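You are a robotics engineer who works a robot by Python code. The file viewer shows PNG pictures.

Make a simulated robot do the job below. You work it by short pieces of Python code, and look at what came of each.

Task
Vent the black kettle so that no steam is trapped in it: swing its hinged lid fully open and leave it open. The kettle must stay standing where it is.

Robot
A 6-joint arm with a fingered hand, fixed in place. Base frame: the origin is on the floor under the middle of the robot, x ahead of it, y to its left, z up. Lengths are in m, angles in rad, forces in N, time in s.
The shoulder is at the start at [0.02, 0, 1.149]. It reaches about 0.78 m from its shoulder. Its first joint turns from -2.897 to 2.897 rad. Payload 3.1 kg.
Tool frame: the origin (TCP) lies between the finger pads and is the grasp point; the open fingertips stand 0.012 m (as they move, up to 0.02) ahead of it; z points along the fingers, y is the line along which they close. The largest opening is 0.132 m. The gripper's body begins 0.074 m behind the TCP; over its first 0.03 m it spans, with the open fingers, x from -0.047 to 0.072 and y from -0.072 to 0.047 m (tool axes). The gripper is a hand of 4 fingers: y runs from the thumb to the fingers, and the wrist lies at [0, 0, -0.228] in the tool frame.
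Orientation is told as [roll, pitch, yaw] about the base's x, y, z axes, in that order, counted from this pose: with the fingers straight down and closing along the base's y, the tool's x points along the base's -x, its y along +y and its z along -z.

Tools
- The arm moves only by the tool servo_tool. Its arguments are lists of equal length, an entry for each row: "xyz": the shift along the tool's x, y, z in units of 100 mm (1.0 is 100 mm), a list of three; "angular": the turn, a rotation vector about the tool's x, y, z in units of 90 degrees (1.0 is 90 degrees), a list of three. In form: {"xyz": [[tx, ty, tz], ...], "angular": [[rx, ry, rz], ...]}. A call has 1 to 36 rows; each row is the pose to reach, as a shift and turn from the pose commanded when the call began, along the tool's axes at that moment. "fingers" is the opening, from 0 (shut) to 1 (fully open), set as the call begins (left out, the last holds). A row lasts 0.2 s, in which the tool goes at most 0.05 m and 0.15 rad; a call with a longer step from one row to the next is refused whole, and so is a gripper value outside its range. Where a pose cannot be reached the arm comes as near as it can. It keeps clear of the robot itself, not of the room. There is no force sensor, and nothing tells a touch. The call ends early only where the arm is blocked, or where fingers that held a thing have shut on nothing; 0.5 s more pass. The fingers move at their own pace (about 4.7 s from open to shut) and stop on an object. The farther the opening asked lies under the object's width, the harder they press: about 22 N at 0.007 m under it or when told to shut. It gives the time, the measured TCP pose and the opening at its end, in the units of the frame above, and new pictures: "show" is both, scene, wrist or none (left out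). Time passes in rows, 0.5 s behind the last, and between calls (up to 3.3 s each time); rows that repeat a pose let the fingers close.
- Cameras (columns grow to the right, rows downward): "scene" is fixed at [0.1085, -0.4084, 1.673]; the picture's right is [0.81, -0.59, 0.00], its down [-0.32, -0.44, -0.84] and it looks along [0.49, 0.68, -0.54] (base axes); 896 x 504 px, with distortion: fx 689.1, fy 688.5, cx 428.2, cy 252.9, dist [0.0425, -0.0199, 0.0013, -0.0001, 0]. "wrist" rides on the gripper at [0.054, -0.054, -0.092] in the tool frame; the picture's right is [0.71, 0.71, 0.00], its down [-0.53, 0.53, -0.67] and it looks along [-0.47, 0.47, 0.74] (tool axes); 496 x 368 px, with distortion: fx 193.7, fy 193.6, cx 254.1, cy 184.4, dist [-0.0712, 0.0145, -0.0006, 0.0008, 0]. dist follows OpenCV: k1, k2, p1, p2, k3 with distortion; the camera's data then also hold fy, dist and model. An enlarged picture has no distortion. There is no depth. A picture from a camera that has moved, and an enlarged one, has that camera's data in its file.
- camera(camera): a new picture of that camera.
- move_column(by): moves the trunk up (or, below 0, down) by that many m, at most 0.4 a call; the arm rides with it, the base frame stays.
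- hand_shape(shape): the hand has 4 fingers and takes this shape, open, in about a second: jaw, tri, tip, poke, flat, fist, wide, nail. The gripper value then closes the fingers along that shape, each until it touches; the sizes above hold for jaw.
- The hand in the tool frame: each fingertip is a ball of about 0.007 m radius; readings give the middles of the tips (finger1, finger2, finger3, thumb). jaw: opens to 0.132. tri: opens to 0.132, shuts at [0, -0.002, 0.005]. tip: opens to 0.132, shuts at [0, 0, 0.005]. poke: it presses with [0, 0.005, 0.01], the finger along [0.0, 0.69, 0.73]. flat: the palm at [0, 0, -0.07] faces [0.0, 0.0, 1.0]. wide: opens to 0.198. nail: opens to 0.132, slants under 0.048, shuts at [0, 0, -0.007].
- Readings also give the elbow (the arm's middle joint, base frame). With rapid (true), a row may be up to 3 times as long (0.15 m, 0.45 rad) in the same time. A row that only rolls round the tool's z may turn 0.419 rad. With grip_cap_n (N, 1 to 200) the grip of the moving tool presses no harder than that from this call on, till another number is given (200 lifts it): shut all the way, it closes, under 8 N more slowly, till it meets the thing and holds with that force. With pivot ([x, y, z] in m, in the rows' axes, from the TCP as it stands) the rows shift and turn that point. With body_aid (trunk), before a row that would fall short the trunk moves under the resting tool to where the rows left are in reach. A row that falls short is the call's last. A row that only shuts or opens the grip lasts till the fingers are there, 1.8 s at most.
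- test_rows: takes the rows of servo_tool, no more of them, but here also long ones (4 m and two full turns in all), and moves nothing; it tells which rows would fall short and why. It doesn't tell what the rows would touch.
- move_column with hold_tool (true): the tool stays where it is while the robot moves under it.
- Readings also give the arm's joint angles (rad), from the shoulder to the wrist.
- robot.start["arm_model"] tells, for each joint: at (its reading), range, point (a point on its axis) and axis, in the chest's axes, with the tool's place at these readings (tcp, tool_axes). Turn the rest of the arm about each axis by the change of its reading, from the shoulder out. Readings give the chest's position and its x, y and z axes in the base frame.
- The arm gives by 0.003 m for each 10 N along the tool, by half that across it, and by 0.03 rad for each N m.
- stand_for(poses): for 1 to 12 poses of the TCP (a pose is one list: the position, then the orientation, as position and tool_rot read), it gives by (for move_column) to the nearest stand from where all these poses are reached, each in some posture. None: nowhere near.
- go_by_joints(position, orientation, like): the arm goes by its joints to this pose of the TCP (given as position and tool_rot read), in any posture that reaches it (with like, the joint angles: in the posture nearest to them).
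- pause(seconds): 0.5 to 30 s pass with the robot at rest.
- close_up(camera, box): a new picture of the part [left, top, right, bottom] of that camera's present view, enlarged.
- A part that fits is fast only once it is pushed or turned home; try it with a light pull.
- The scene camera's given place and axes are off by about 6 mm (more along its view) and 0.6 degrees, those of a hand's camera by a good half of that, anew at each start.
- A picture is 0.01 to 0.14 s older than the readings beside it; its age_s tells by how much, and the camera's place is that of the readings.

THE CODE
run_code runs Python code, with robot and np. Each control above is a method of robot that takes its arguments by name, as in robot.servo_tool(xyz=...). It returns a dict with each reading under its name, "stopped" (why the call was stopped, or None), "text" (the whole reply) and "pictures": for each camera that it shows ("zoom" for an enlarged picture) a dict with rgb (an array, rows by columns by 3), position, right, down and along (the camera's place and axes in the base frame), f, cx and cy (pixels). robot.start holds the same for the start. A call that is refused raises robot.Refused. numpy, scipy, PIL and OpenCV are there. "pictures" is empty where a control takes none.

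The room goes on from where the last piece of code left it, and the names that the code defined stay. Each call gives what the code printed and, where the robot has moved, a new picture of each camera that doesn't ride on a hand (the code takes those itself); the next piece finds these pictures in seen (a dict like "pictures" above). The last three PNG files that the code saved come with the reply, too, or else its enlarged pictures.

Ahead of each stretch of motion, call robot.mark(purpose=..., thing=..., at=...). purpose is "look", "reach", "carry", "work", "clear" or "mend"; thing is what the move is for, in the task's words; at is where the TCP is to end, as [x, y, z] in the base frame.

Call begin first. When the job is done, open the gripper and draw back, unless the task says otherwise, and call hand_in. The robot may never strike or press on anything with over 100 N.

Request:
begin()

```text
The code runs in /workdir/runs/start0.
time_s: 0.0
position: [0.3025, 0.1354, 1.3212]
tool_rot: [-0.002, 0.002, 0.001]
finger_gap: 0.1317
shape: jaw
fingertips: [[0.0717, -0.0002, 0.0046], [-0.0004, 0.0719, 0.0047], [-0.0716, 0.0004, 0.0051], [0.0002, -0.0731, 0.005]]
joint angles: [-0.443, 0.152, 0.0, 1.026, 0.0, 1.963, -1.127]
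elbow: [0.0898, 0.0338, 1.4143]
trunk travel left (down, up): [-0.274, 0.112]
chest position: [0.0012, 0.0014, 1.1473]
chest axes: [[1.0, 0.0, -0.0007], [0.0, 1.0, -0.001], [0.0007, 0.001, 1.0]]
at 0 s; pictures: scene
```

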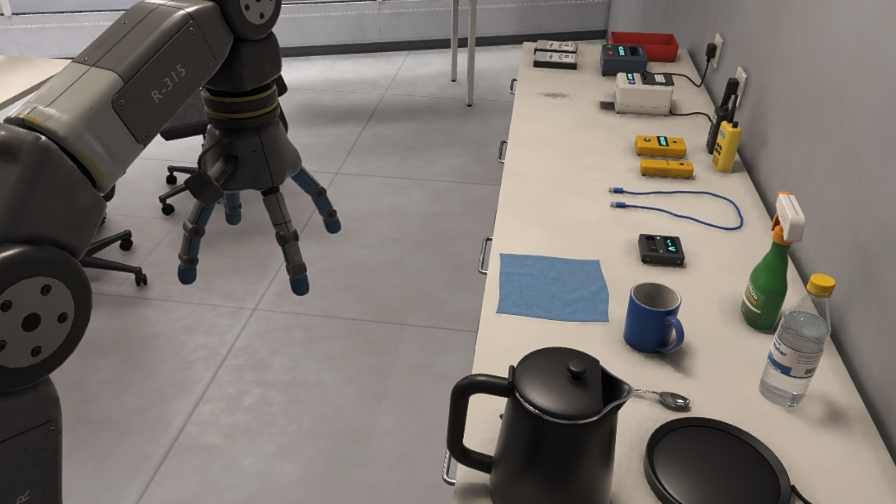

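```python
print(robot.start['text'])
print(robot.start['arm_model'])
from PIL import Image
s=robot.start['pictures']['scene']
print({k:v for k,v in s.items() if k!='rgb'})
z=robot.close_up(camera='scene',box=[430,320,670,504])
Image.fromarray(z['pictures']['zoom']['rgb']).save('z1.png')
print({k:v for k,v in z['pictures']['zoom'].items() if k!='rgb'})
z2=robot.close_up(camera='scene',box=[495,335,645,435])
Image.fromarray(z2['pictures']['zoom']['rgb']).save('z2.png')
w=robot.camera(camera='wrist')
Image.fromarray(w['pictures']['wrist']['rgb']).save('w.png')
print({k:v for k,v in w['pictures']['wrist'].items() if k!='rgb'})
```

```text
time_s: 0.0
position: [0.3025, 0.1354, 1.3212]
tool_rot: [-0.002, 0.002, 0.001]
finger_gap: 0.1317
shape: jaw
fingertips: [[0.0717, -0.0002, 0.0046], [-0.0004, 0.0719, 0.0047], [-0.0716, 0.0004, 0.0051], [0.0002, -0.0731, 0.005]]
joint angles: [-0.443, 0.152, 0.0, 1.026, 0.0, 1.963, -1.127]
elbow: [0.0898, 0.0338, 1.4143]
trunk travel left (down, up): [-0.274, 0.112]
chest position: [0.0012, 0.0014, 1.1473]
chest axes: [[1.0, 0.0, -0.0007], [0.0, 1.0, -0.001], [0.0007, 0.001, 1.0]]
{'at': [-0.44296, 0.15272, 0.0, 1.02573, -0.00017, 1.96332, -1.12766], 'range': [[-2.86234, 2.86234], [-1.46608, 2.05949], [0.0, 0.0], [0.03491, 2.56563], [-2.86234, 2.86234], [-2.00713, 2.00713], [-3.00197, 3.00197]], 'point': [[0.0193, -0.001, -0.1504], [0.0192, -0.0012, 0.0007], [0.0304, 0.0041, 0.0822], [0.0867, 0.0307, 0.2672], [0.1473, 0.0594, 0.3314], [0.3007, 0.1321, 0.4019], [0.3007, 0.1322, 0.3319]], 'axis': [[0.0007, 0.001, -1.0], [-0.4287, 0.9035, 0.0006], [0.0, 0.0, 0.0], [-0.4287, 0.9035, 0.0006], [0.8345, 0.3957, 0.3834], [-0.4286, 0.9035, 0.0005], [0.0007, 0.0009, -1.0]], 'slides': [False, False, False, False, False, False, False], 'tcp': [0.3008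, 0.1323, 0.174], 'tool_axes': [[-1.0, 0.0002, -0.0007], [0.0002, 1.0, 0.0009], [0.0007, 0.0009, -1.0]]}
{'position': array([ 0.1085, -0.4084,  1.673 ]), 'right': array([ 0.8105, -0.5858,  0.    ]), 'down': array([-0.3164, -0.4377, -0.8416]), 'along': array([ 0.493 ,  0.6821, -0.54  ]), 'f': 689.1, 'cx': 428.2, 'cy': 252.9, 'fy': 688.5, 'dist': array([ 0.0425, -0.0199,  0.0013, -0.0001,  0.    ]), 'model': 'radial', 'age_s': 0.046}
{'position': array([ 0.1085, -0.4084,  1.673 ]), 'right': array([ 0.8105, -0.5858,  0.    ]), 'down': array([-0.3164, -0.4377, -0.8416]), 'along': array([ 0.493 ,  0.6821, -0.54  ]), 'f': 1904.7, 'cx': 112.9, 'cy': -184.4, 'age_s': 0.046}
{'position': array([0.2489, 0.0811, 1.4128]), 'right': array([-7.067e-01,  7.075e-01, -7.000e-04]), 'down': array([0.5253, 0.5254, 0.6693]), 'along': array([ 0.4739,  0.4726, -0.743 ]), 'f': 193.7, 'cx': 254.1, 'cy': 184.4, 'fy': 193.6, 'dist': array([-0.0712,  0.0145, -0.0006,  0.0008,  0.    ]), 'model': 'radial', 'age_s': 0.033}
at 0 s; pictures: z1.png, z2.png, w.png
```

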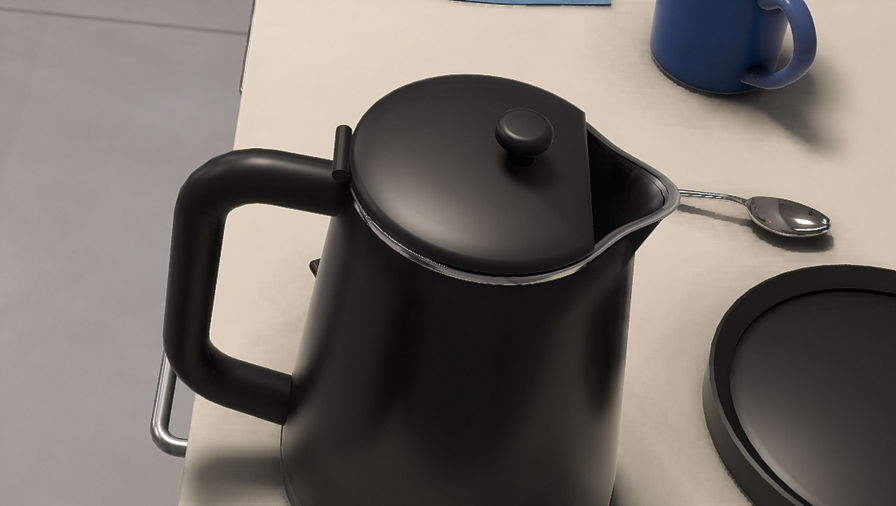

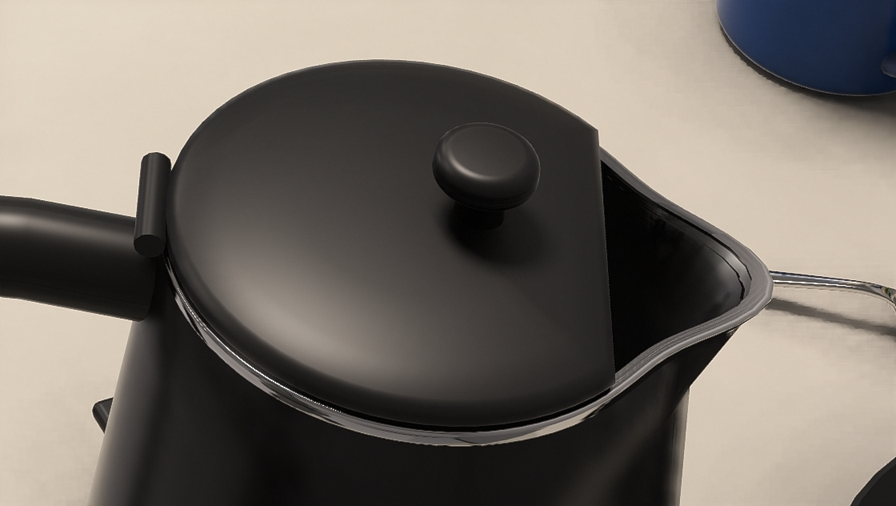

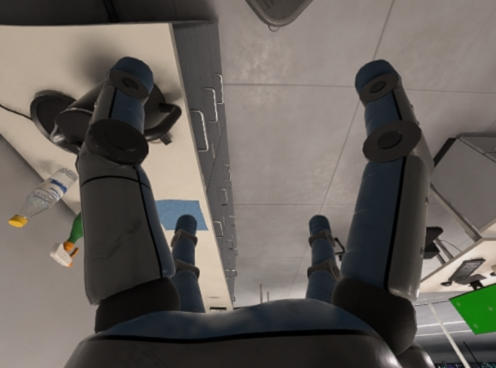

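```python
S0=robot.camera(camera='scene')['pictures']['scene']
Z1=z['pictures']['zoom'];Z2=z2['pictures']['zoom'];W0=w['pictures']['wrist']
wz=robot.close_up(camera='wrist',box=[0,50,240,230])['pictures']['zoom']
Image.fromarray(wz['rgb']).save('wz.png')
print({k:v for k,v in wz.items() if k!='rgb'},wz['rgb'].shape)
wz2=robot.close_up(camera='wrist',box=[0,140,240,320])['pictures']['zoom']
Image.fromarray(wz2['rgb']).save('wz2.png')
print({k:v for k,v in wz2.items() if k!='rgb'})
z3=robot.close_up(camera='scene',box=[430,180,896,504])['pictures']['zoom']
Image.fromarray(z3['rgb']).save('z3.png')
```

```text
{'position': array([0.2489, 0.0811, 1.4128]), 'right': array([-7.067e-01,  7.075e-01, -7.000e-04]), 'down': array([0.5253, 0.5254, 0.6693]), 'along': array([ 0.4739,  0.4726, -0.743 ]), 'f': 361.7, 'cx': 521.9, 'cy': 274.7, 'age_s': 0.033} (369, 496, 3)
{'position': array([0.2489, 0.0811, 1.4128]), 'right': array([-7.067e-01,  7.075e-01, -7.000e-04]), 'down': array([0.5253, 0.5254, 0.6693]), 'along': array([ 0.4739,  0.4726, -0.743 ]), 'f': 361.1, 'cx': 521.7, 'cy': 90.2, 'age_s': 0.033}
at 0 s; pictures: wz.png, wz2.png, z3.png
```

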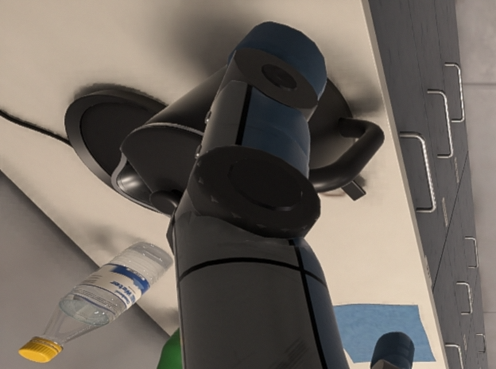

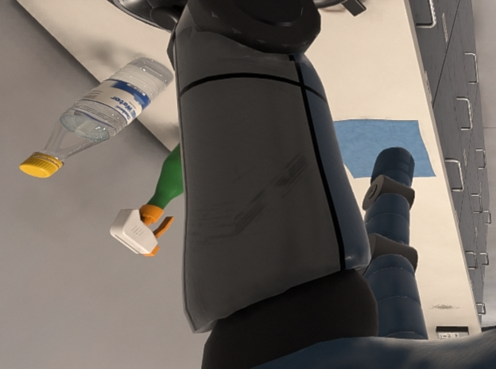

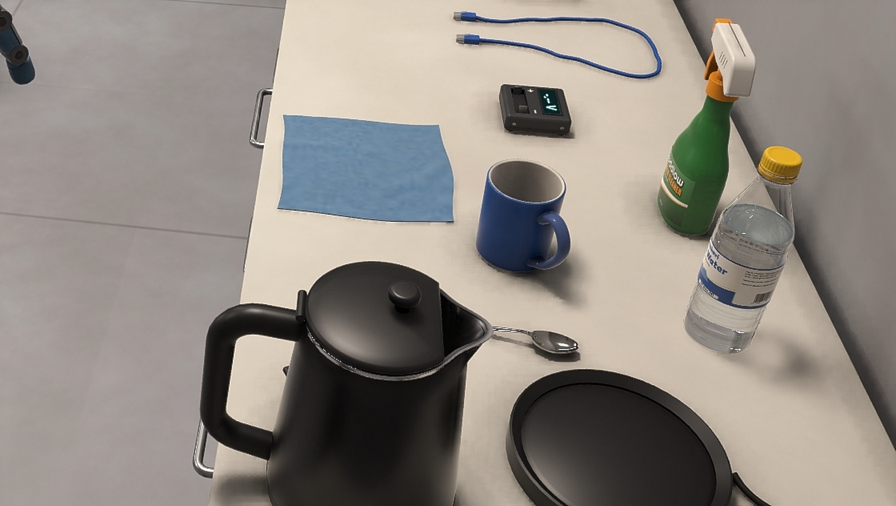

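```python
import cv2
def ray(p,u,v):
    if 'dist' in p and p.get('dist') is not None:
        K=np.array([[p['f'],0,p['cx']],[0,p.get('fy',p['f']),p['cy']],[0,0,1]])
        x,y=cv2.undistortPoints(np.array([[[u,v]]],float),K,np.array(p['dist']))[0,0]
    else:
        x=(u-p['cx'])/p['f'];y=(v-p['cy'])/p['f']
    d=p['along']+x*p['right']+y*p['down']
    return np.array(p['position']),d/np.linalg.norm(d)
def tri(*obs):
    A=np.zeros((3,3));b=np.zeros(3);rs=[ray(*o) for o in obs]
    for o,d in rs:
        M=np.eye(3)-np.outer(d,d);A+=M;b+=M@o
    X=np.linalg.solve(A,b)
    return X.round(4),[round(float(np.linalg.norm(np.cross(X-o,d))),4) for o,d in rs]
def onz(p,u,v,z):
    o,d=ray(p,u,v);return o+d*(z-o[2])/d[2]
def proj(p,X):
    X=np.atleast_2d(X)-p['position']
    c=np.stack([X@p['right'],X@p['down'],X@p['along']],1)
    K=np.array([[p['f'],0,p['cx']],[0,p.get('fy',p['f']),p['cy']],[0,0,1]])
    return cv2.projectPoints(c,np.zeros(3),np.zeros(3),K,np.array(p.get('dist',np.zeros(5))))[0][:,0]
print('cap',tri((z3,782,157),(wz,36,353)))
print('cloth nl',tri((z3,278,208),(wz,417,305)))
print('cloth fl',tri((z3,284,115),(wz2,436,176)))
print('spout',tri((Z2,772,285),(wz,112,180)))
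wz3=robot.close_up(camera='wrist',box=[40,85,122,165])['pictures']['zoom']
Image.fromarray(wz3['rgb']).resize((wz3['rgb'].shape[1]*2,wz3['rgb'].shape[0]*2)).save('wz3.png')
wz4=robot.close_up(camera='wrist',box=[120,85,202,165])['pictures']['zoom']
Image.fromarray(wz4['rgb']).resize((wz4['rgb'].shape[1]*2,wz4['rgb'].shape[0]*2)).save('wz4.png')
```

```text
cap (array([ 0.9952, -0.094 ,  1.127 ]), [0.0041, 0.0041])
cloth nl (array([0.7713, 0.3059, 0.9222]), [0.0042, 0.0042])
cloth fl (array([0.904 , 0.4483, 0.9207]), [0.0058, 0.0058])
spout (array([ 0.6375, -0.0759,  1.1064]), [0.0056, 0.0056])
at 0 s; pictures: wz3.png, wz4.png
```

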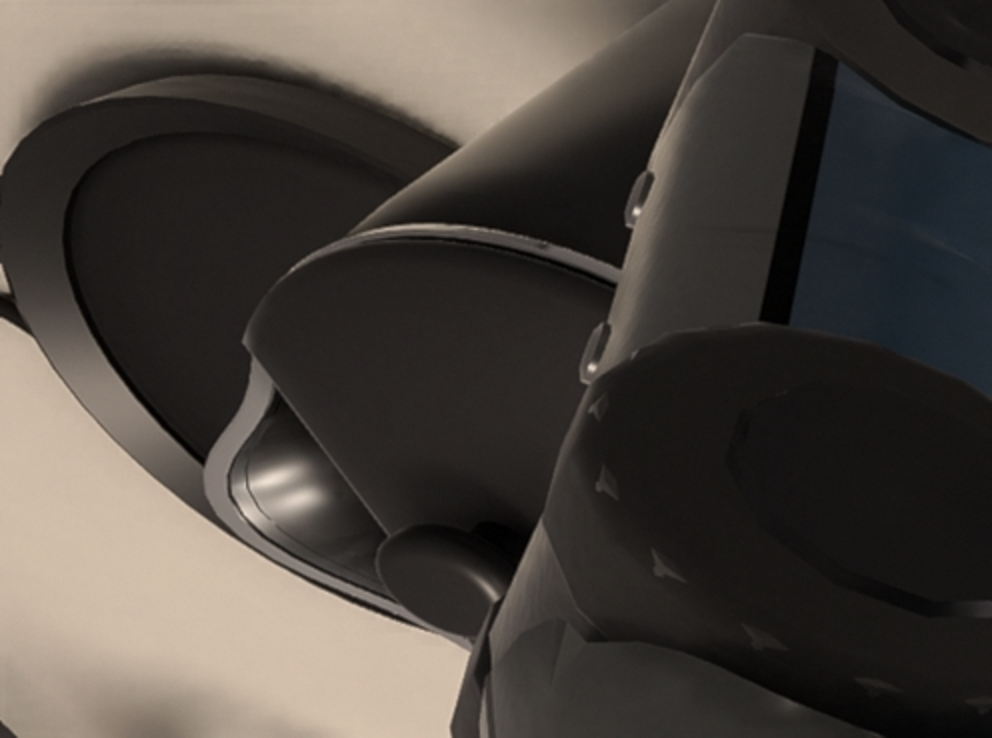

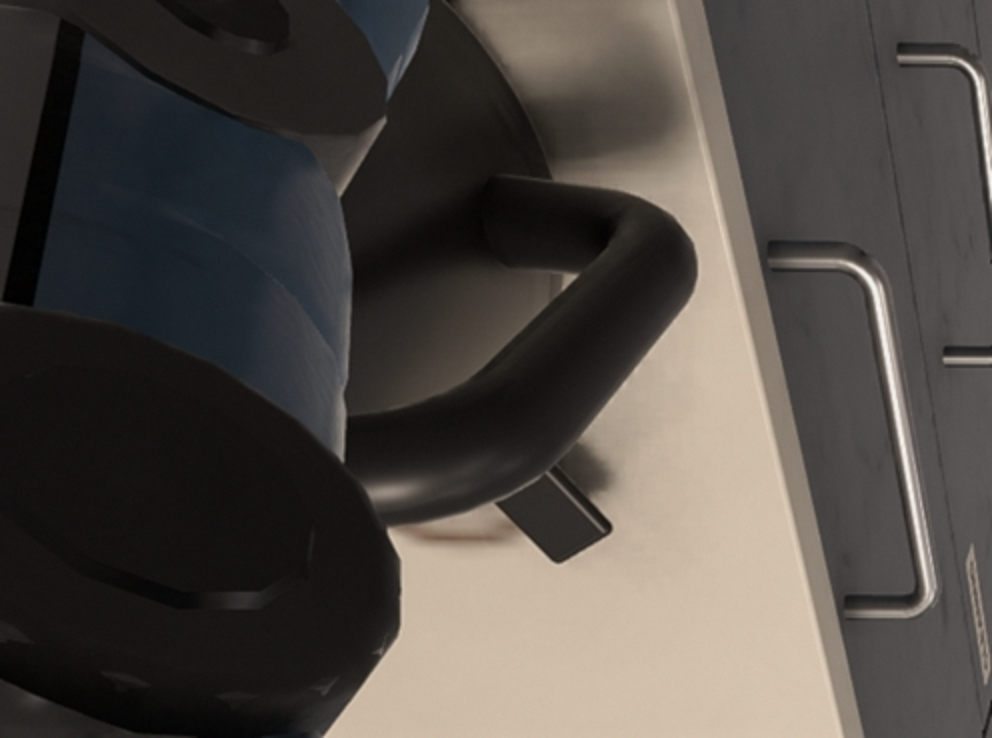

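```python
print('corner',tri((Z2,613,383),(wz3,243/2,342/2)))
print('knob',tri((Z2,486,166),(wz3,443/2,582/2)))
print('spout',tri((Z2,772,285),(wz3,212/2,512/2)))
for zz in (1.11,1.12,1.13):
    print(zz)
    for n,uv in dict(c1=(613,383),c2=(598,130),h1=(149,243),h2=(157,163),spout=(772,285),knob=(486,166)).items():
        print(n,onz(Z2,*uv,zz).round(4))
    pts=np.array([onz(Z2,*uv,zz)[:2] for uv in [(613,386),(540,418),(460,428),(380,418),(290,388),(220,335),(180,280),(166,220),(178,160),(230,103),(300,70),(380,60),(460,69),(540,97),(598,130)]])
    A=np.c_[2*pts,np.ones(len(pts))];s=np.linalg.lstsq(A,(pts**2).sum(1),rcond=None)[0]
    r=np.sqrt(s[2]+s[0]**2+s[1]**2);print(s[:2],r,(np.linalg.norm(pts-s[:2],axis=1)-r).round(4))
z4=robot.close_up(camera='scene',box=[490,340,620,425])['pictures']['zoom']
im=(255*(z4['rgb']/255.)**0.5).astype(np.uint8)
Image.fromarray(im).save('z4.png')
```

```text
corner (array([ 0.5883, -0.0743,  1.1082]), [0.0019, 0.0019])
knob (array([ 0.5954, -0.0255,  1.1316]), [0.0024, 0.0024])
spout (array([ 0.6421, -0.0737,  1.1057]), [0.0027, 0.0027])
1.11
c1 [ 0.5892 -0.0743  1.11  ]
c2 [ 0.6492 -0.0152  1.11  ]
h1 [0.5358 0.0187 1.11  ]
h2 [0.5555 0.0381 1.11  ]
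spout [ 0.6416 -0.0746  1.11  ]
knob [ 0.618  -0.0084  1.11  ]
[ 0.58936492 -0.01586123] 0.06027014484992666 [-0.0012 -0.0002  0.0006  0.0006  0.0013  0.0002 -0.0004 -0.0012 -0.0008
 -0.0004  0.0008  0.001   0.0006 -0.0004 -0.0005]
1.12
c1 [ 0.5806 -0.0802  1.12  ]
c2 [ 0.6396 -0.0222  1.12  ]
h1 [0.5282 0.0112 1.12  ]
h2 [0.5475 0.0301 1.12  ]
spout [ 0.6321 -0.0805  1.12  ]
knob [ 0.609  -0.0155  1.12  ]
[ 0.58082381 -0.0228335 ] 0.059199627179407896 [-0.0012 -0.0002  0.0006  0.0006  0.0012  0.0002 -0.0004 -0.0011 -0.0008
 -0.0004  0.0008  0.001   0.0006 -0.0004 -0.0004]
1.13
c1 [ 0.5721 -0.0862  1.13  ]
c2 [ 0.63   -0.0292  1.13  ]
h1 [0.5206 0.0036 1.13  ]
h2 [0.5396 0.0222 1.13  ]
spout [ 0.6227 -0.0865  1.13  ]
knob [ 0.5999 -0.0226  1.13  ]
[ 0.57228269 -0.02980577] 0.058129109508896486 [-0.0012 -0.0002  0.0006  0.0006  0.0012  0.0002 -0.0004 -0.0011 -0.0008
 -0.0004  0.0007  0.0009  0.0006 -0.0004 -0.0004]
at 0 s; pictures: z4.png
```

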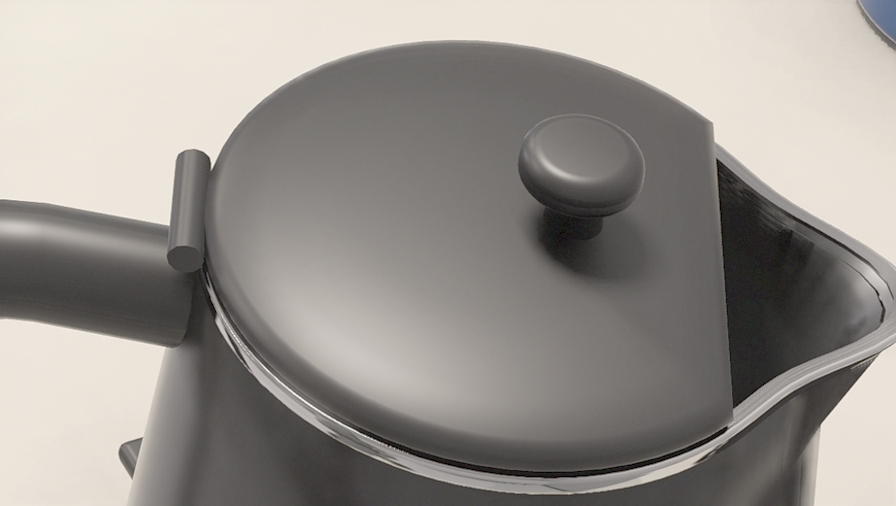

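```python
from scipy.spatial.transform import Rotation as Rot, Slerp
R0=np.diag([-1.,1,-1])
def Rof(r): return Rot.from_euler('xyz',r).as_matrix()@R0
def rpy(R): return Rot.from_matrix(R@R0.T).as_euler('xyz')
def rv(ax,deg): return Rot.from_rotvec(np.array(ax,float)/np.linalg.norm(ax)*np.radians(deg)).as_matrix()
cmd=[np.array(robot.start['position']),Rof(robot.start['tool_rot'])]
def rows(poses,base=None):
    p0,Rc=base or cmd
    return dict(xyz=[(Rc.T@(p-p0)*10).tolist() for p,R in poses],angular=[(Rot.from_matrix(Rc.T@R).as_rotvec()/(np.pi/2)).tolist() for p,R in poses])
H=np.array([0.5456,0.0284,1.11]); a=np.array([0.712,0.702,0]);a/=np.linalg.norm(a); h=np.array([-a[1],a[0],0]); up=np.array([0,0,1.])
Kn=np.array([0.598,-0.024,1.132])
def onplane(p,u,v,P,n):
    o,d=ray(p,u,v);return o+d*((P-o)@n)/(d@n)
for n,uv in dict(root=(338,187),mid=(280,176),corner=(215,185),down=(190,300),low=(205,375),lroot=(288,398),knob=(523,133),spout=(678,197)).items():
    X=onplane(Z1,*uv,H,a);print(n,X.round(4),round((X-H)@h,4))
def graspR(yaw,tilt): return rv(up,yaw)@rv([0,1,0],-tilt)@R0
Rg=graspR(-28,24)
print(Rg.round(3))
def swing(th,psi,tz=0.010):
    Rh=rv(a,-th)
    R=Rh@Rg@rv([0,1,0],psi)
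    return H+Rh@(Kn-H)-R[:,2]*tz,R
poses=[(Kn-Rg[:,2]*0.08,Rg)]+[swing(t,t*0.75) for t in range(0,121,15)]
for p,R in poses: print(p.round(3),R[:,2].round(2),R[:,1].round(2))
print(robot.test_rows(**rows(poses))['text'])
```

```text
root [0.5453 0.0287 1.0895] 0.0005
mid [0.5274 0.0468 1.092 ] 0.0259
corner [0.5076 0.0669 1.0822] 0.0541
down [0.5009 0.0737 1.0085] 0.0636
low [0.5068 0.0678 0.9593] 0.0553
lroot [0.5348 0.0393 0.9509] 0.0154
knob [ 0.5975 -0.0242  1.132 ] -0.0739
spout [ 0.6445 -0.0719  1.1063] -0.1409
[[-0.807  0.469  0.359]
 [ 0.429  0.883 -0.191]
 [-0.407  0.    -0.914]]
[ 0.569 -0.009  1.205] [ 0.36 -0.19 -0.91] [0.47 0.88 0.  ]
[ 0.594 -0.022  1.141] [ 0.36 -0.19 -0.91] [0.47 0.88 0.  ]
[ 0.589 -0.015  1.159] [ 0.37 -0.28 -0.89] [ 0.48  0.88 -0.08]
[ 0.58  -0.005  1.175] [ 0.37 -0.37 -0.85] [ 0.5   0.85 -0.15]
[0.568 0.007 1.186] [ 0.37 -0.45 -0.81] [ 0.53  0.82 -0.21]
[0.555 0.021 1.193] [ 0.37 -0.53 -0.76] [ 0.57  0.78 -0.26]
[0.541 0.036 1.194] [ 0.37 -0.6  -0.71] [ 0.63  0.73 -0.29]
[0.527 0.051 1.191] [ 0.36 -0.66 -0.66] [ 0.68  0.67 -0.3 ]
[0.514 0.065 1.182] [ 0.36 -0.71 -0.6 ] [ 0.73  0.61 -0.29]
[0.503 0.076 1.169] [ 0.36 -0.75 -0.55] [ 0.78  0.56 -0.26]
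every row is in reach
fingertips at the last pose, as now bent (base frame): [[0.468, 0.095, 1.11], [0.561, 0.111, 1.148], [0.541, 0.046, 1.224], [0.447, 0.03, 1.185]]
at 0 s; pictures: scene
```

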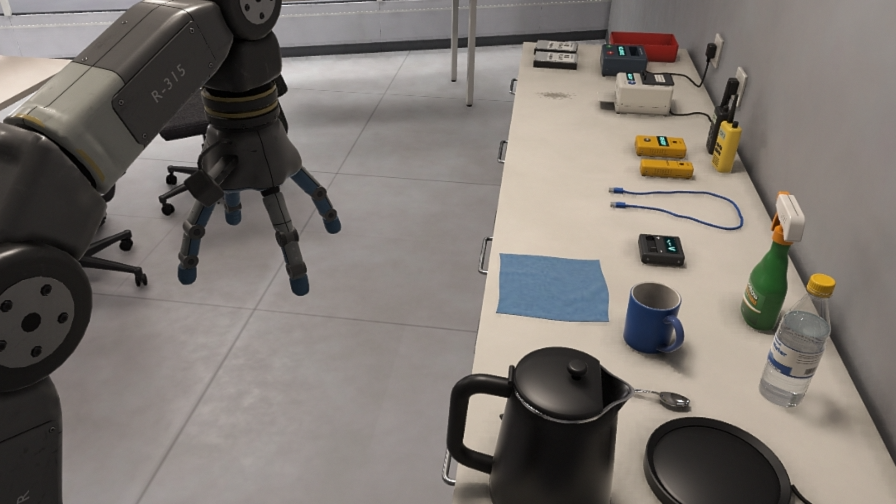

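```python
pre=Kn-Rg[:,2]*0.075
robot.mark(purpose='reach',thing="the black kettle's lid knob",at=pre.tolist())
r=robot.hand_shape(shape='tip');print(r['text'])
W1=robot.camera(camera='wrist')['pictures']['wrist']
Image.fromarray(W1['rgb']).resize((992,736)).save('w.png')
```

```text
time_s: 0.9
position: [0.3023, 0.1351, 1.3212]
tool_rot: [-0.002, 0.004, 0.001]
finger_gap: 0.1318
shape: tip
fingertips: [[0.0944, -0.0003, -0.0066], [-0.0004, 0.0719, 0.0047], [-0.0944, 0.0007, -0.0069], [0.0002, -0.0731, 0.005]]
joint angles: [-0.443, 0.152, 0.0, 1.026, 0.0, 1.963, -1.127]
elbow: [0.0898, 0.0338, 1.4143]
trunk travel left (down, up): [-0.274, 0.112]
chest position: [0.0013, 0.0014, 1.1473]
chest axes: [[1.0, 0.0, -0.0007], [0.0, 1.0, -0.001], [0.0007, 0.001, 1.0]]
at 1 s; pictures: scene, w.png
```

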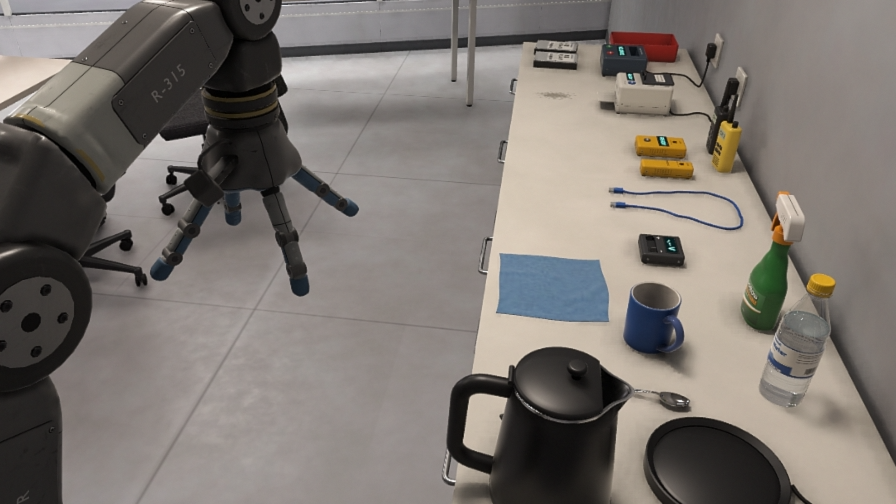

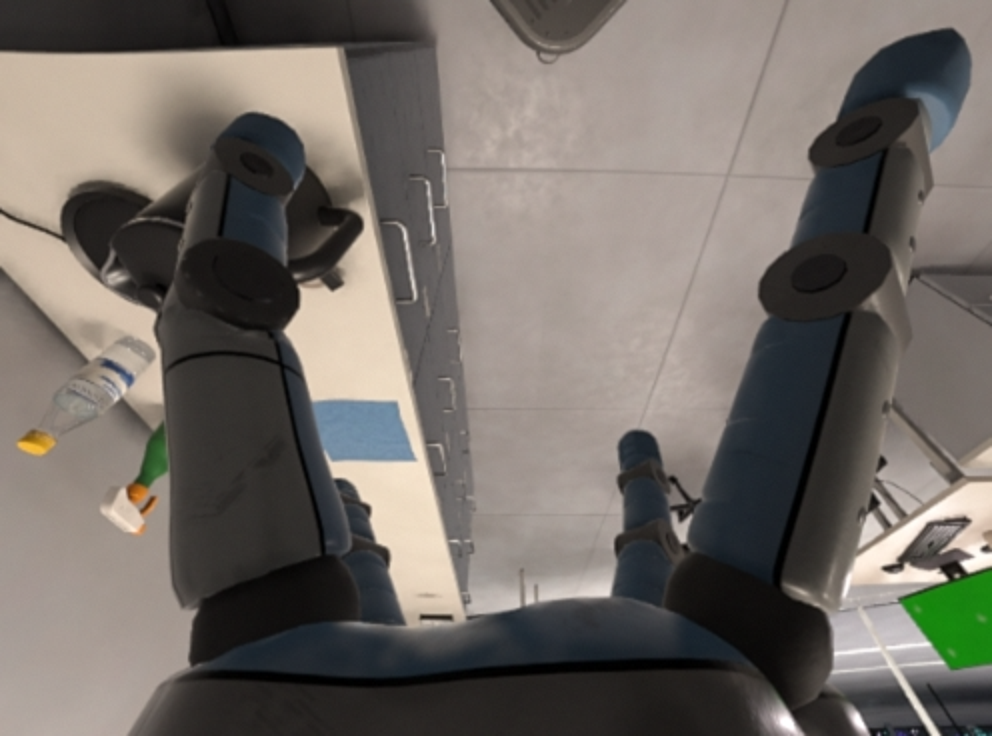

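```python
def go(poses,**kw):
    r=robot.servo_tool(**rows(poses),**kw)
    if r['stopped'] is None: cmd[0],cmd[1]=poses[-1][0].copy(),poses[-1][1].copy()
    else: cmd[0],cmd[1]=np.array(r['position']),Rof(r['tool_rot'])
    print(r['text']);print('cmd',cmd[0].round(4),rpy(cmd[1]).round(3),r['stopped'])
    return r
def line(p1,R1,n,arc=np.zeros(3),base=None):
    p0,Ra=base or cmd
    sl=Slerp([0,1],Rot.from_matrix([Ra,R1]));out=[]
    for i in range(1,n+1):
        t=i/n;s=min(1,t*t*(3-2*t))
        out.append((p0+(p1-p0)*s+arc*4*s*(1-s),sl(s).as_matrix()))
    return out
Rg=graspR(-27,23)
pre=Kn-Rg[:,2]*0.07
print(robot.test_rows(**rows([(pre,Rg),(Kn+Rg[:,2]*0.004+[0.008,0,0],Rg)]))['text'])
robot.mark(purpose='reach',thing="the black kettle's lid knob",at=pre.tolist())
r=go(line(pre,Rg,15,arc=np.array([0,0,0.025])),fingers=0.40,show='wrist')
W2=r['pictures']['wrist'];r2=r
Image.fromarray(W2['rgb']).resize((992,736)).save('w.png')
print(proj(W2,[Kn,H]))
```

```text
every row is in reach
fingertips at the last pose, as now bent (base frame): [[0.527, 0.014, 1.099], [0.641, 0.037, 1.125], [0.681, -0.065, 1.172], [0.575, -0.092, 1.124]]
time_s: 5.2
position: [0.5741, -0.0128, 1.1987]
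tool_rot: [-0.001, -0.397, -0.469]
finger_gap: 0.0519
shape: tip
fingertips: [[0.093, 0.0003, -0.0057], [-0.0003, 0.0336, 0.0052], [-0.0908, -0.0005, -0.0043], [0.0003, -0.0336, 0.0048]]
joint angles: [-0.056, 0.768, 0.0, 0.604, -0.199, 1.422, -1.051]
elbow: [0.2345, 0.0099, 1.3216]
joints allow a turn about the tool's z of: [4.014, -1.92]
trunk travel left (down, up): [-0.274, 0.112]
chest position: [0.0014, 0.0002, 1.1472]
chest axes: [[1.0, 0.0, -0.0014], [0.0, 1.0, -0.0008], [0.0014, 0.0008, 1.0]]
cmd [ 0.5736 -0.0116  1.1964] [ 0.    -0.401 -0.471] None
[[254.73452183 127.12313327]
 [343.64233012  88.71575504]]
at 5 s; pictures: scene, w.png
```

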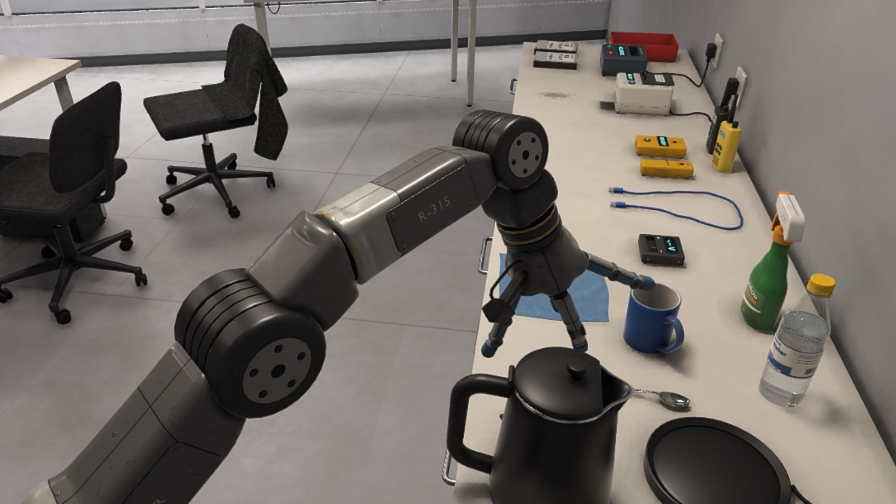

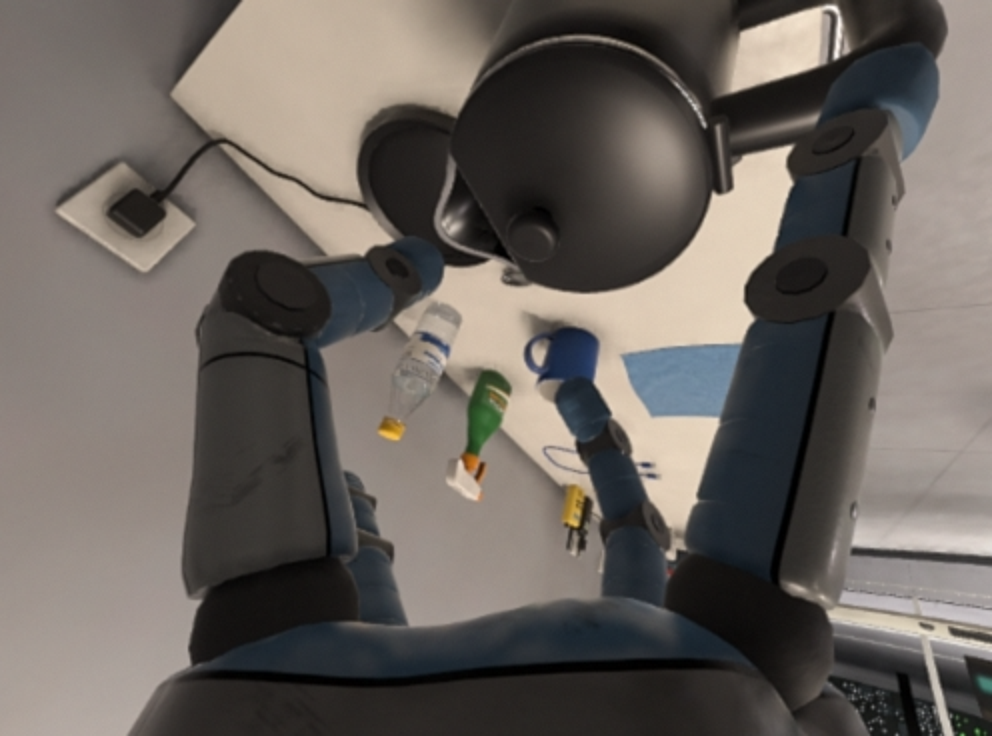

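```python
def zoom(cam,box,name,g=0.6,sc=None):
    rr=robot.close_up(camera=cam,box=box)
    p=dict(rr['pictures']['zoom'])
    sc=sc or (2 if cam=='wrist' else 1)
    if sc!=1:
        p['rgb']=cv2.resize(p['rgb'],None,fx=sc,fy=sc,interpolation=cv2.INTER_CUBIC)
        p['f']*=sc;p['cx']=(p['cx']+.5)*sc-.5;p['cy']=(p['cy']+.5)*sc-.5
    Image.fromarray((255*(p['rgb']/255.)**g).astype(np.uint8)).save(name)
    return p
A1=zoom('wrist',[200,10,390,155],'a1.png')
A2=zoom('wrist',[180,100,350,230],'a2.png')
A3=zoom('scene',[460,260,680,400],'a3.png')
print({k:v for k,v in A1.items() if k!='rgb'},{k:v for k,v in W2.items() if k!='rgb'})
print(robot.camera(camera='wrist')['text'])
```

```text
{'position': array([ 0.4719, -0.0221,  1.2618]), 'right': array([-0.2618,  0.926 , -0.2722]), 'down': array([0.4403, 0.3656, 0.82  ]), 'along': array([ 0.8588,  0.0947, -0.5034]), 'f': 902.2, 'cx': 289.7, 'cy': 875.5, 'age_s': 0.037} {'position': array([ 0.4719, -0.0221,  1.2618]), 'right': array([-0.2618,  0.926 , -0.2722]), 'down': array([0.4403, 0.3656, 0.82  ]), 'along': array([ 0.8588,  0.0947, -0.5034]), 'f': 193.7, 'cx': 254.1, 'cy': 184.4, 'fy': 193.6, 'dist': array([-0.0712,  0.0145, -0.0006,  0.0008,  0.    ]), 'model': 'radial', 'age_s': 0.037}
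taken
at 5 s; pictures: a1.png, a2.png, a3.png
```

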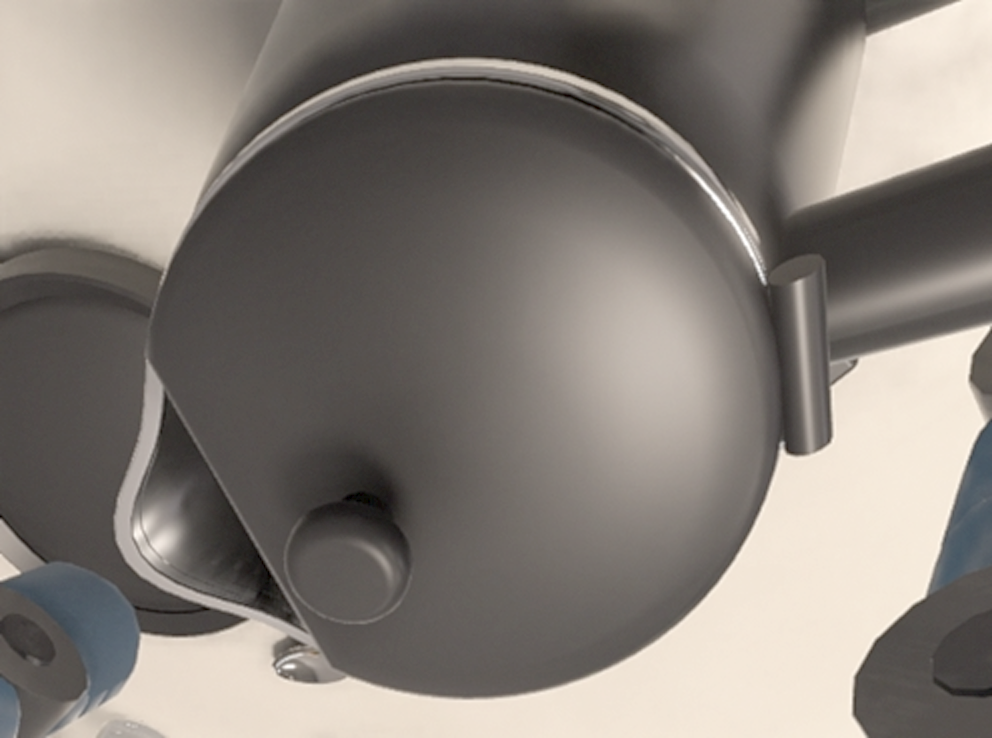

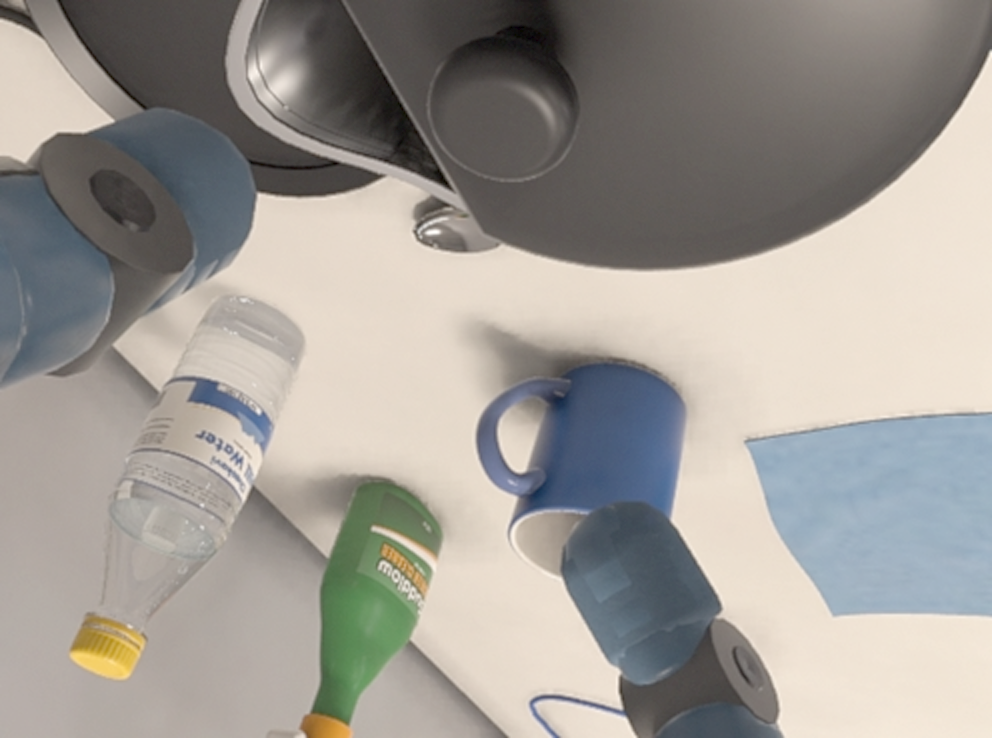

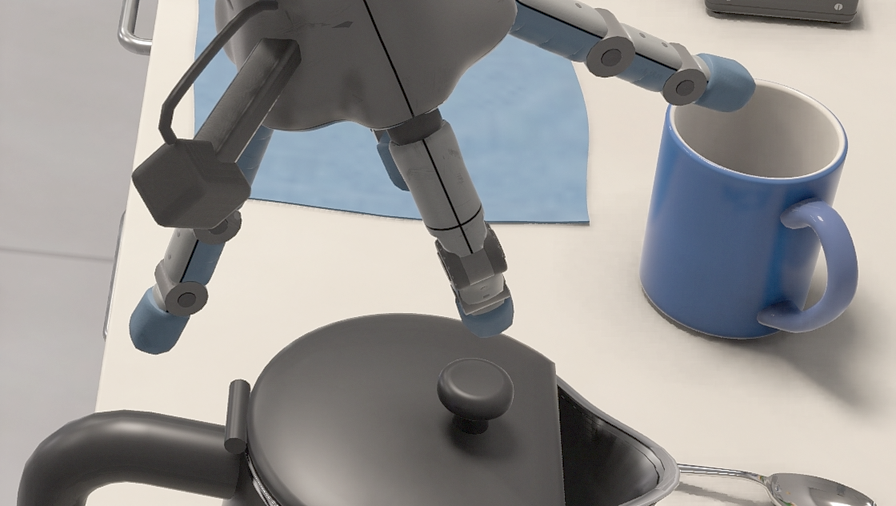

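```python
from scipy.optimize import least_squares
def pose(r): return np.array(r['position']),Rof(r['tool_rot'])
P0=pose(robot.start);P2=pose(r2)
def adj(p,x,P=None):
    q=dict(p)
    if P is None:
        dR=Rot.from_rotvec(x[3:6]).as_matrix();dt=x[0:3]
    else:
        dR=Rot.from_rotvec(P[1]@x[9:12]).as_matrix();dt=P[1]@x[6:9]
    q['position']=p['position']+dt
    for k in('right','down','along'):q[k]=dR@p[k]
    return q
obs={
'cap':[(z3,None,782,157,2),(wz,P0,36,353,1.5),(A2,P2,103,661,3)],
'cnl':[(z3,None,278,208,1.5),(wz,P0,417,305,1)],
'cfl':[(z3,None,284,115,1.5),(wz2,P0,436,176,1)],
'cnr':[(z3,None,453,221,1.5),(A2,P2,746,441,2.5)],
'cfr':[(z3,None,439,125,1.5),(A2,P2,833,615,2.5)],
'c1':[(Z2,None,613,383,3),(wz3,P0,121.5,171,2.5),(A1,P2,146,357,4)],
'c2':[(Z2,None,598,130,3),(A1,P2,332,668,4)],
'h1':[(Z2,None,149,245,2),(A1,P2,797,269,2.5)],
'h2':[(Z2,None,157,163,3),(A1,P2,807,441,4)],
'knob':[(Z2,None,486,166,2),(wz3,P0,221.5,291,3),(A1,P2,348,562,2.5)],
}
def tips(r):
    p,R=pose(r);return p+np.array(r['fingertips'])@R.T
T0=tips(robot.start);T2=tips(r2)
known=[(T0[0],S0,None,187,276,1.5),(T0[1],S0,None,233,217,1.5),(T0[2],S0,None,333,226,1.5),(T0[3],S0,None,300,287,1.5),
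(T2[0],A3,None,156,331,4),(T2[2],A3,None,733,85,4),(T2[3],A3,None,487,314,4),
(T2[3],A2,P2,190,180,12),(T2[1],A2,P2,617,555,8)]
def solve():
    names=list(obs)
    X0=np.concatenate([np.zeros(12)]+[tri(*[(o[0],o[2],o[3]) for o in obs[n]])[0] for n in names])
    def res(x,pr=False):
        out=[x[0:3]/0.006,x[3:6]/0.009,x[6:9]/0.003,x[9:12]/0.005]
        for i,n in enumerate(names):
            for p,P,u,v,s in obs[n]:
                e=proj(adj(p,x,P),x[12+3*i:15+3*i])[0]-[u,v];out.append(e/s)
                if pr:print(n,e.round(1),end='; ')
        for X,p,P,u,v,s in known:
            e=proj(adj(p,x,P),X)[0]-[u,v];out.append(e/s)
            if pr:print('tip',e.round(1),end='; ')
        return np.concatenate(out)
    sol=least_squares(res,X0,x_scale=0.001);res(sol.x,True)
    sd=np.sqrt(np.diag(np.linalg.inv(sol.jac.T@sol.jac)))
    print('\n',sol.cost,sol.x[:12].round(4))
    pts={n:sol.x[12+3*i:15+3*i] for i,n in enumerate(names)}
    for i,n in enumerate(names):print(n,pts[n].round(4),sd[12+3*i:15+3*i].round(4))
    return sol.x[:12],pts
cal,pts=solve()
```

```text
cap [-0.2  2.6]; cap [0.2 1.6]; cap [-0.4  1. ]; cnl [ 0.1 -0.3]; cnl [ 0.1 -0.2]; cfl [-0.   0.1]; cfl [-0.   0.1]; cnr [-0.   0.3]; cnr [0.  0.4]; cfr [0.2 0.4]; cfr [0.4 0.5]; c1 [ 3.1 -3.9]; c1 [ 1.4 -1.7]; c1 [ 1.2 -4.1]; c2 [-0.1  0.1]; c2 [-0.1  0.2]; h1 [-0.7 -0. ]; h1 [-0.6  0.1]; h2 [0.2 0. ]; h2 [ 0.2 -0. ]; knob [-0.2 -0.7]; knob [ 2.5 -1.5]; knob [-1.4 -0.1]; tip [ 0.8 -0.7]; tip [0.5 1.3]; tip [-2.4  1. ]; tip [-1.  0.]; tip [-0.5  0.9]; tip [-1.4  9.4]; tip [ 2.2 -5.5]; tip [-8.1 24.1]; tip [ 2.5 -0.6]; 
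 23.378110193547432 [ 0.0017  0.0118 -0.0048 -0.0064  0.0048  0.0021 -0.0057  0.0024  0.0046
 -0.0101  0.0055 -0.0078]
cap [ 0.9974 -0.0823  1.1155] [0.0051 0.0015 0.0026]
cnl [0.7733 0.318  0.91  ] [0.0069 0.005  0.0071]
cfl [0.906  0.4619 0.9082] [0.0111 0.0086 0.0095]
cnr [0.9182 0.1874 0.9074] [0.0137 0.0074 0.0116]
cfr [1.0501 0.329  0.9083] [0.0202 0.0131 0.0139]
c1 [ 0.5884 -0.0651  1.1013] [0.0016 0.0008 0.0017]
c2 [ 0.6444 -0.008   1.1031] [0.0026 0.0014 0.0025]
h1 [0.5335 0.0277 1.1   ] [0.0014 0.0011 0.0021]
h2 [0.5537 0.0473 1.1   ] [0.0022 0.0021 0.0035]
knob [ 0.5941 -0.0164  1.1251] [0.0016 0.0008 0.0016]
at 5 s; pictures: none, as the robot has not moved
```

```python
kall=list(known)
known=kall[:7];cal1,pts1=solve()
known=[];cal2,pts2=solve()
known=kall
def overlay(p,P,c,items,name):
    q=adj(p,c,P);im=np.ascontiguousarray((255*(p['rgb']/255.)**0.6).astype(np.uint8))
    for X,rad in items:
        d=X-q['position'];d/=np.linalg.norm(d);e1=np.cross(d,[0,0,1]);e1/=np.linalg.norm(e1);e2=np.cross(d,e1)
        t=np.linspace(0,2*np.pi,40)
        uv=proj(q,X+rad*(np.outer(np.cos(t),e1)+np.outer(np.sin(t),e2)))
        cv2.polylines(im,[uv.round().astype(np.int32)],True,(255,0,0),1)
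    Image.fromarray(im).save(name)
A4=zoom('wrist',[150,0,496,257],'a4.png')
it=[(t,0.007) for t in T2]+[(pts1['knob'],0.0115)]
overlay(A4,P2,cal1,it,'o1.png');overlay(A3,None,cal1,it,'o2.png')
```

```text
cap [-0.2  2.3]; cap [0.4 1.4]; cap [-0.9  1. ]; cnl [ 0.2 -0.4]; cnl [ 0.1 -0.3]; cfl [-0.  0.]; cfl [-0.  0.]; cnr [-0.   0.2]; cnr [0.  0.3]; cfr [0.2 0.3]; cfr [0.3 0.4]; c1 [ 2.5 -3.3]; c1 [ 1.4 -1.2]; c1 [ 0.4 -3.5]; c2 [-0.4  0.7]; c2 [-0.4  1.3]; h1 [-0.2 -0. ]; h1 [-0.1  0. ]; h2 [0.5 0. ]; h2 [ 0.5 -0.1]; knob [-0.9  0.3]; knob [ 2.3 -1.2]; knob [-1.9  1.1]; tip [ 0.9 -0.6]; tip [0.5 1.4]; tip [-2.4  0.9]; tip [-0.9 -0.1]; tip [ 0.4 -0.8]; tip [-0.9  6.7]; tip [ 3.  -7.7]; 
 19.770274720273065 [ 0.0021  0.0116 -0.0047 -0.0058  0.0067  0.0017 -0.0048  0.0015  0.0055
 -0.0107  0.0049 -0.0077]
cap [ 0.9958 -0.0829  1.115 ] [0.0058 0.0021 0.0029]
cnl [0.7715 0.3168 0.9105] [0.0072 0.0057 0.0075]
cfl [0.904  0.4604 0.9087] [0.0114 0.0092 0.0099]
cnr [0.9155 0.1859 0.9082] [0.0136 0.0074 0.0116]
cfr [1.0462 0.3265 0.9095] [0.02   0.013  0.0138]
c1 [ 0.5871 -0.0655  1.1012] [0.0022 0.0015 0.0026]
c2 [ 0.6432 -0.0086  1.1029] [0.0032 0.002  0.0032]
h1 [0.5321 0.0265 1.1009] [0.002  0.002  0.0028]
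h2 [0.5517 0.0457 1.1014] [0.0027 0.0027 0.0039]
knob [ 0.5928 -0.017   1.1249] [0.0023 0.0017 0.0025]
cap [-0.3  1.3]; cap [0.3 1.3]; cap [-0.8 -0.1]; cnl [ 0.1 -0.3]; cnl [ 0.1 -0.2]; cfl [-0.1  0.3]; cfl [-0.   0.2]; cnr [ 0.  -0.1]; cnr [-0.  -0.1]; cfr [0.3 0.5]; cfr [0.5 0.6]; c1 [ 2.5 -3.3]; c1 [ 1.3 -1.5]; c1 [ 0.6 -3.3]; c2 [-0.3  0.7]; c2 [-0.3  1.3]; h1 [-0.1 -0. ]; h1 [-0.1  0. ]; h2 [0.6 0. ]; h2 [ 0.6 -0.1]; knob [-1.2  0.7]; knob [ 2.2 -0.9]; knob [-2.1  1.5]; 
 12.404535008848121 [ 0.0035  0.0079 -0.0008 -0.0017  0.0105  0.     -0.0067  0.0018  0.0045
 -0.0105  0.004  -0.0054]
cap [ 0.9977 -0.0846  1.1165] [0.0074 0.0037 0.0043]
cnl [0.77   0.3138 0.9163] [0.0075 0.0066 0.0083]
cfl [0.9015 0.4558 0.9152] [0.0115 0.01   0.0107]
cnr [0.9122 0.1821 0.9146] [0.0142 0.0085 0.0126]
cfr [1.0416 0.3207 0.9164] [0.0205 0.0142 0.0147]
c1 [ 0.589  -0.0662  1.1023] [0.0031 0.0028 0.0037]
c2 [ 0.6453 -0.0092  1.1042] [0.0039 0.0032 0.0042]
h1 [0.5336 0.0259 1.1031] [0.0028 0.003  0.0041]
h2 [0.553  0.0449 1.104 ] [0.0035 0.0035 0.0051]
knob [ 0.5948 -0.0176  1.1262] [0.0031 0.0029 0.0036]
at 5 s; pictures: a4.png, o1.png, o2.png
```

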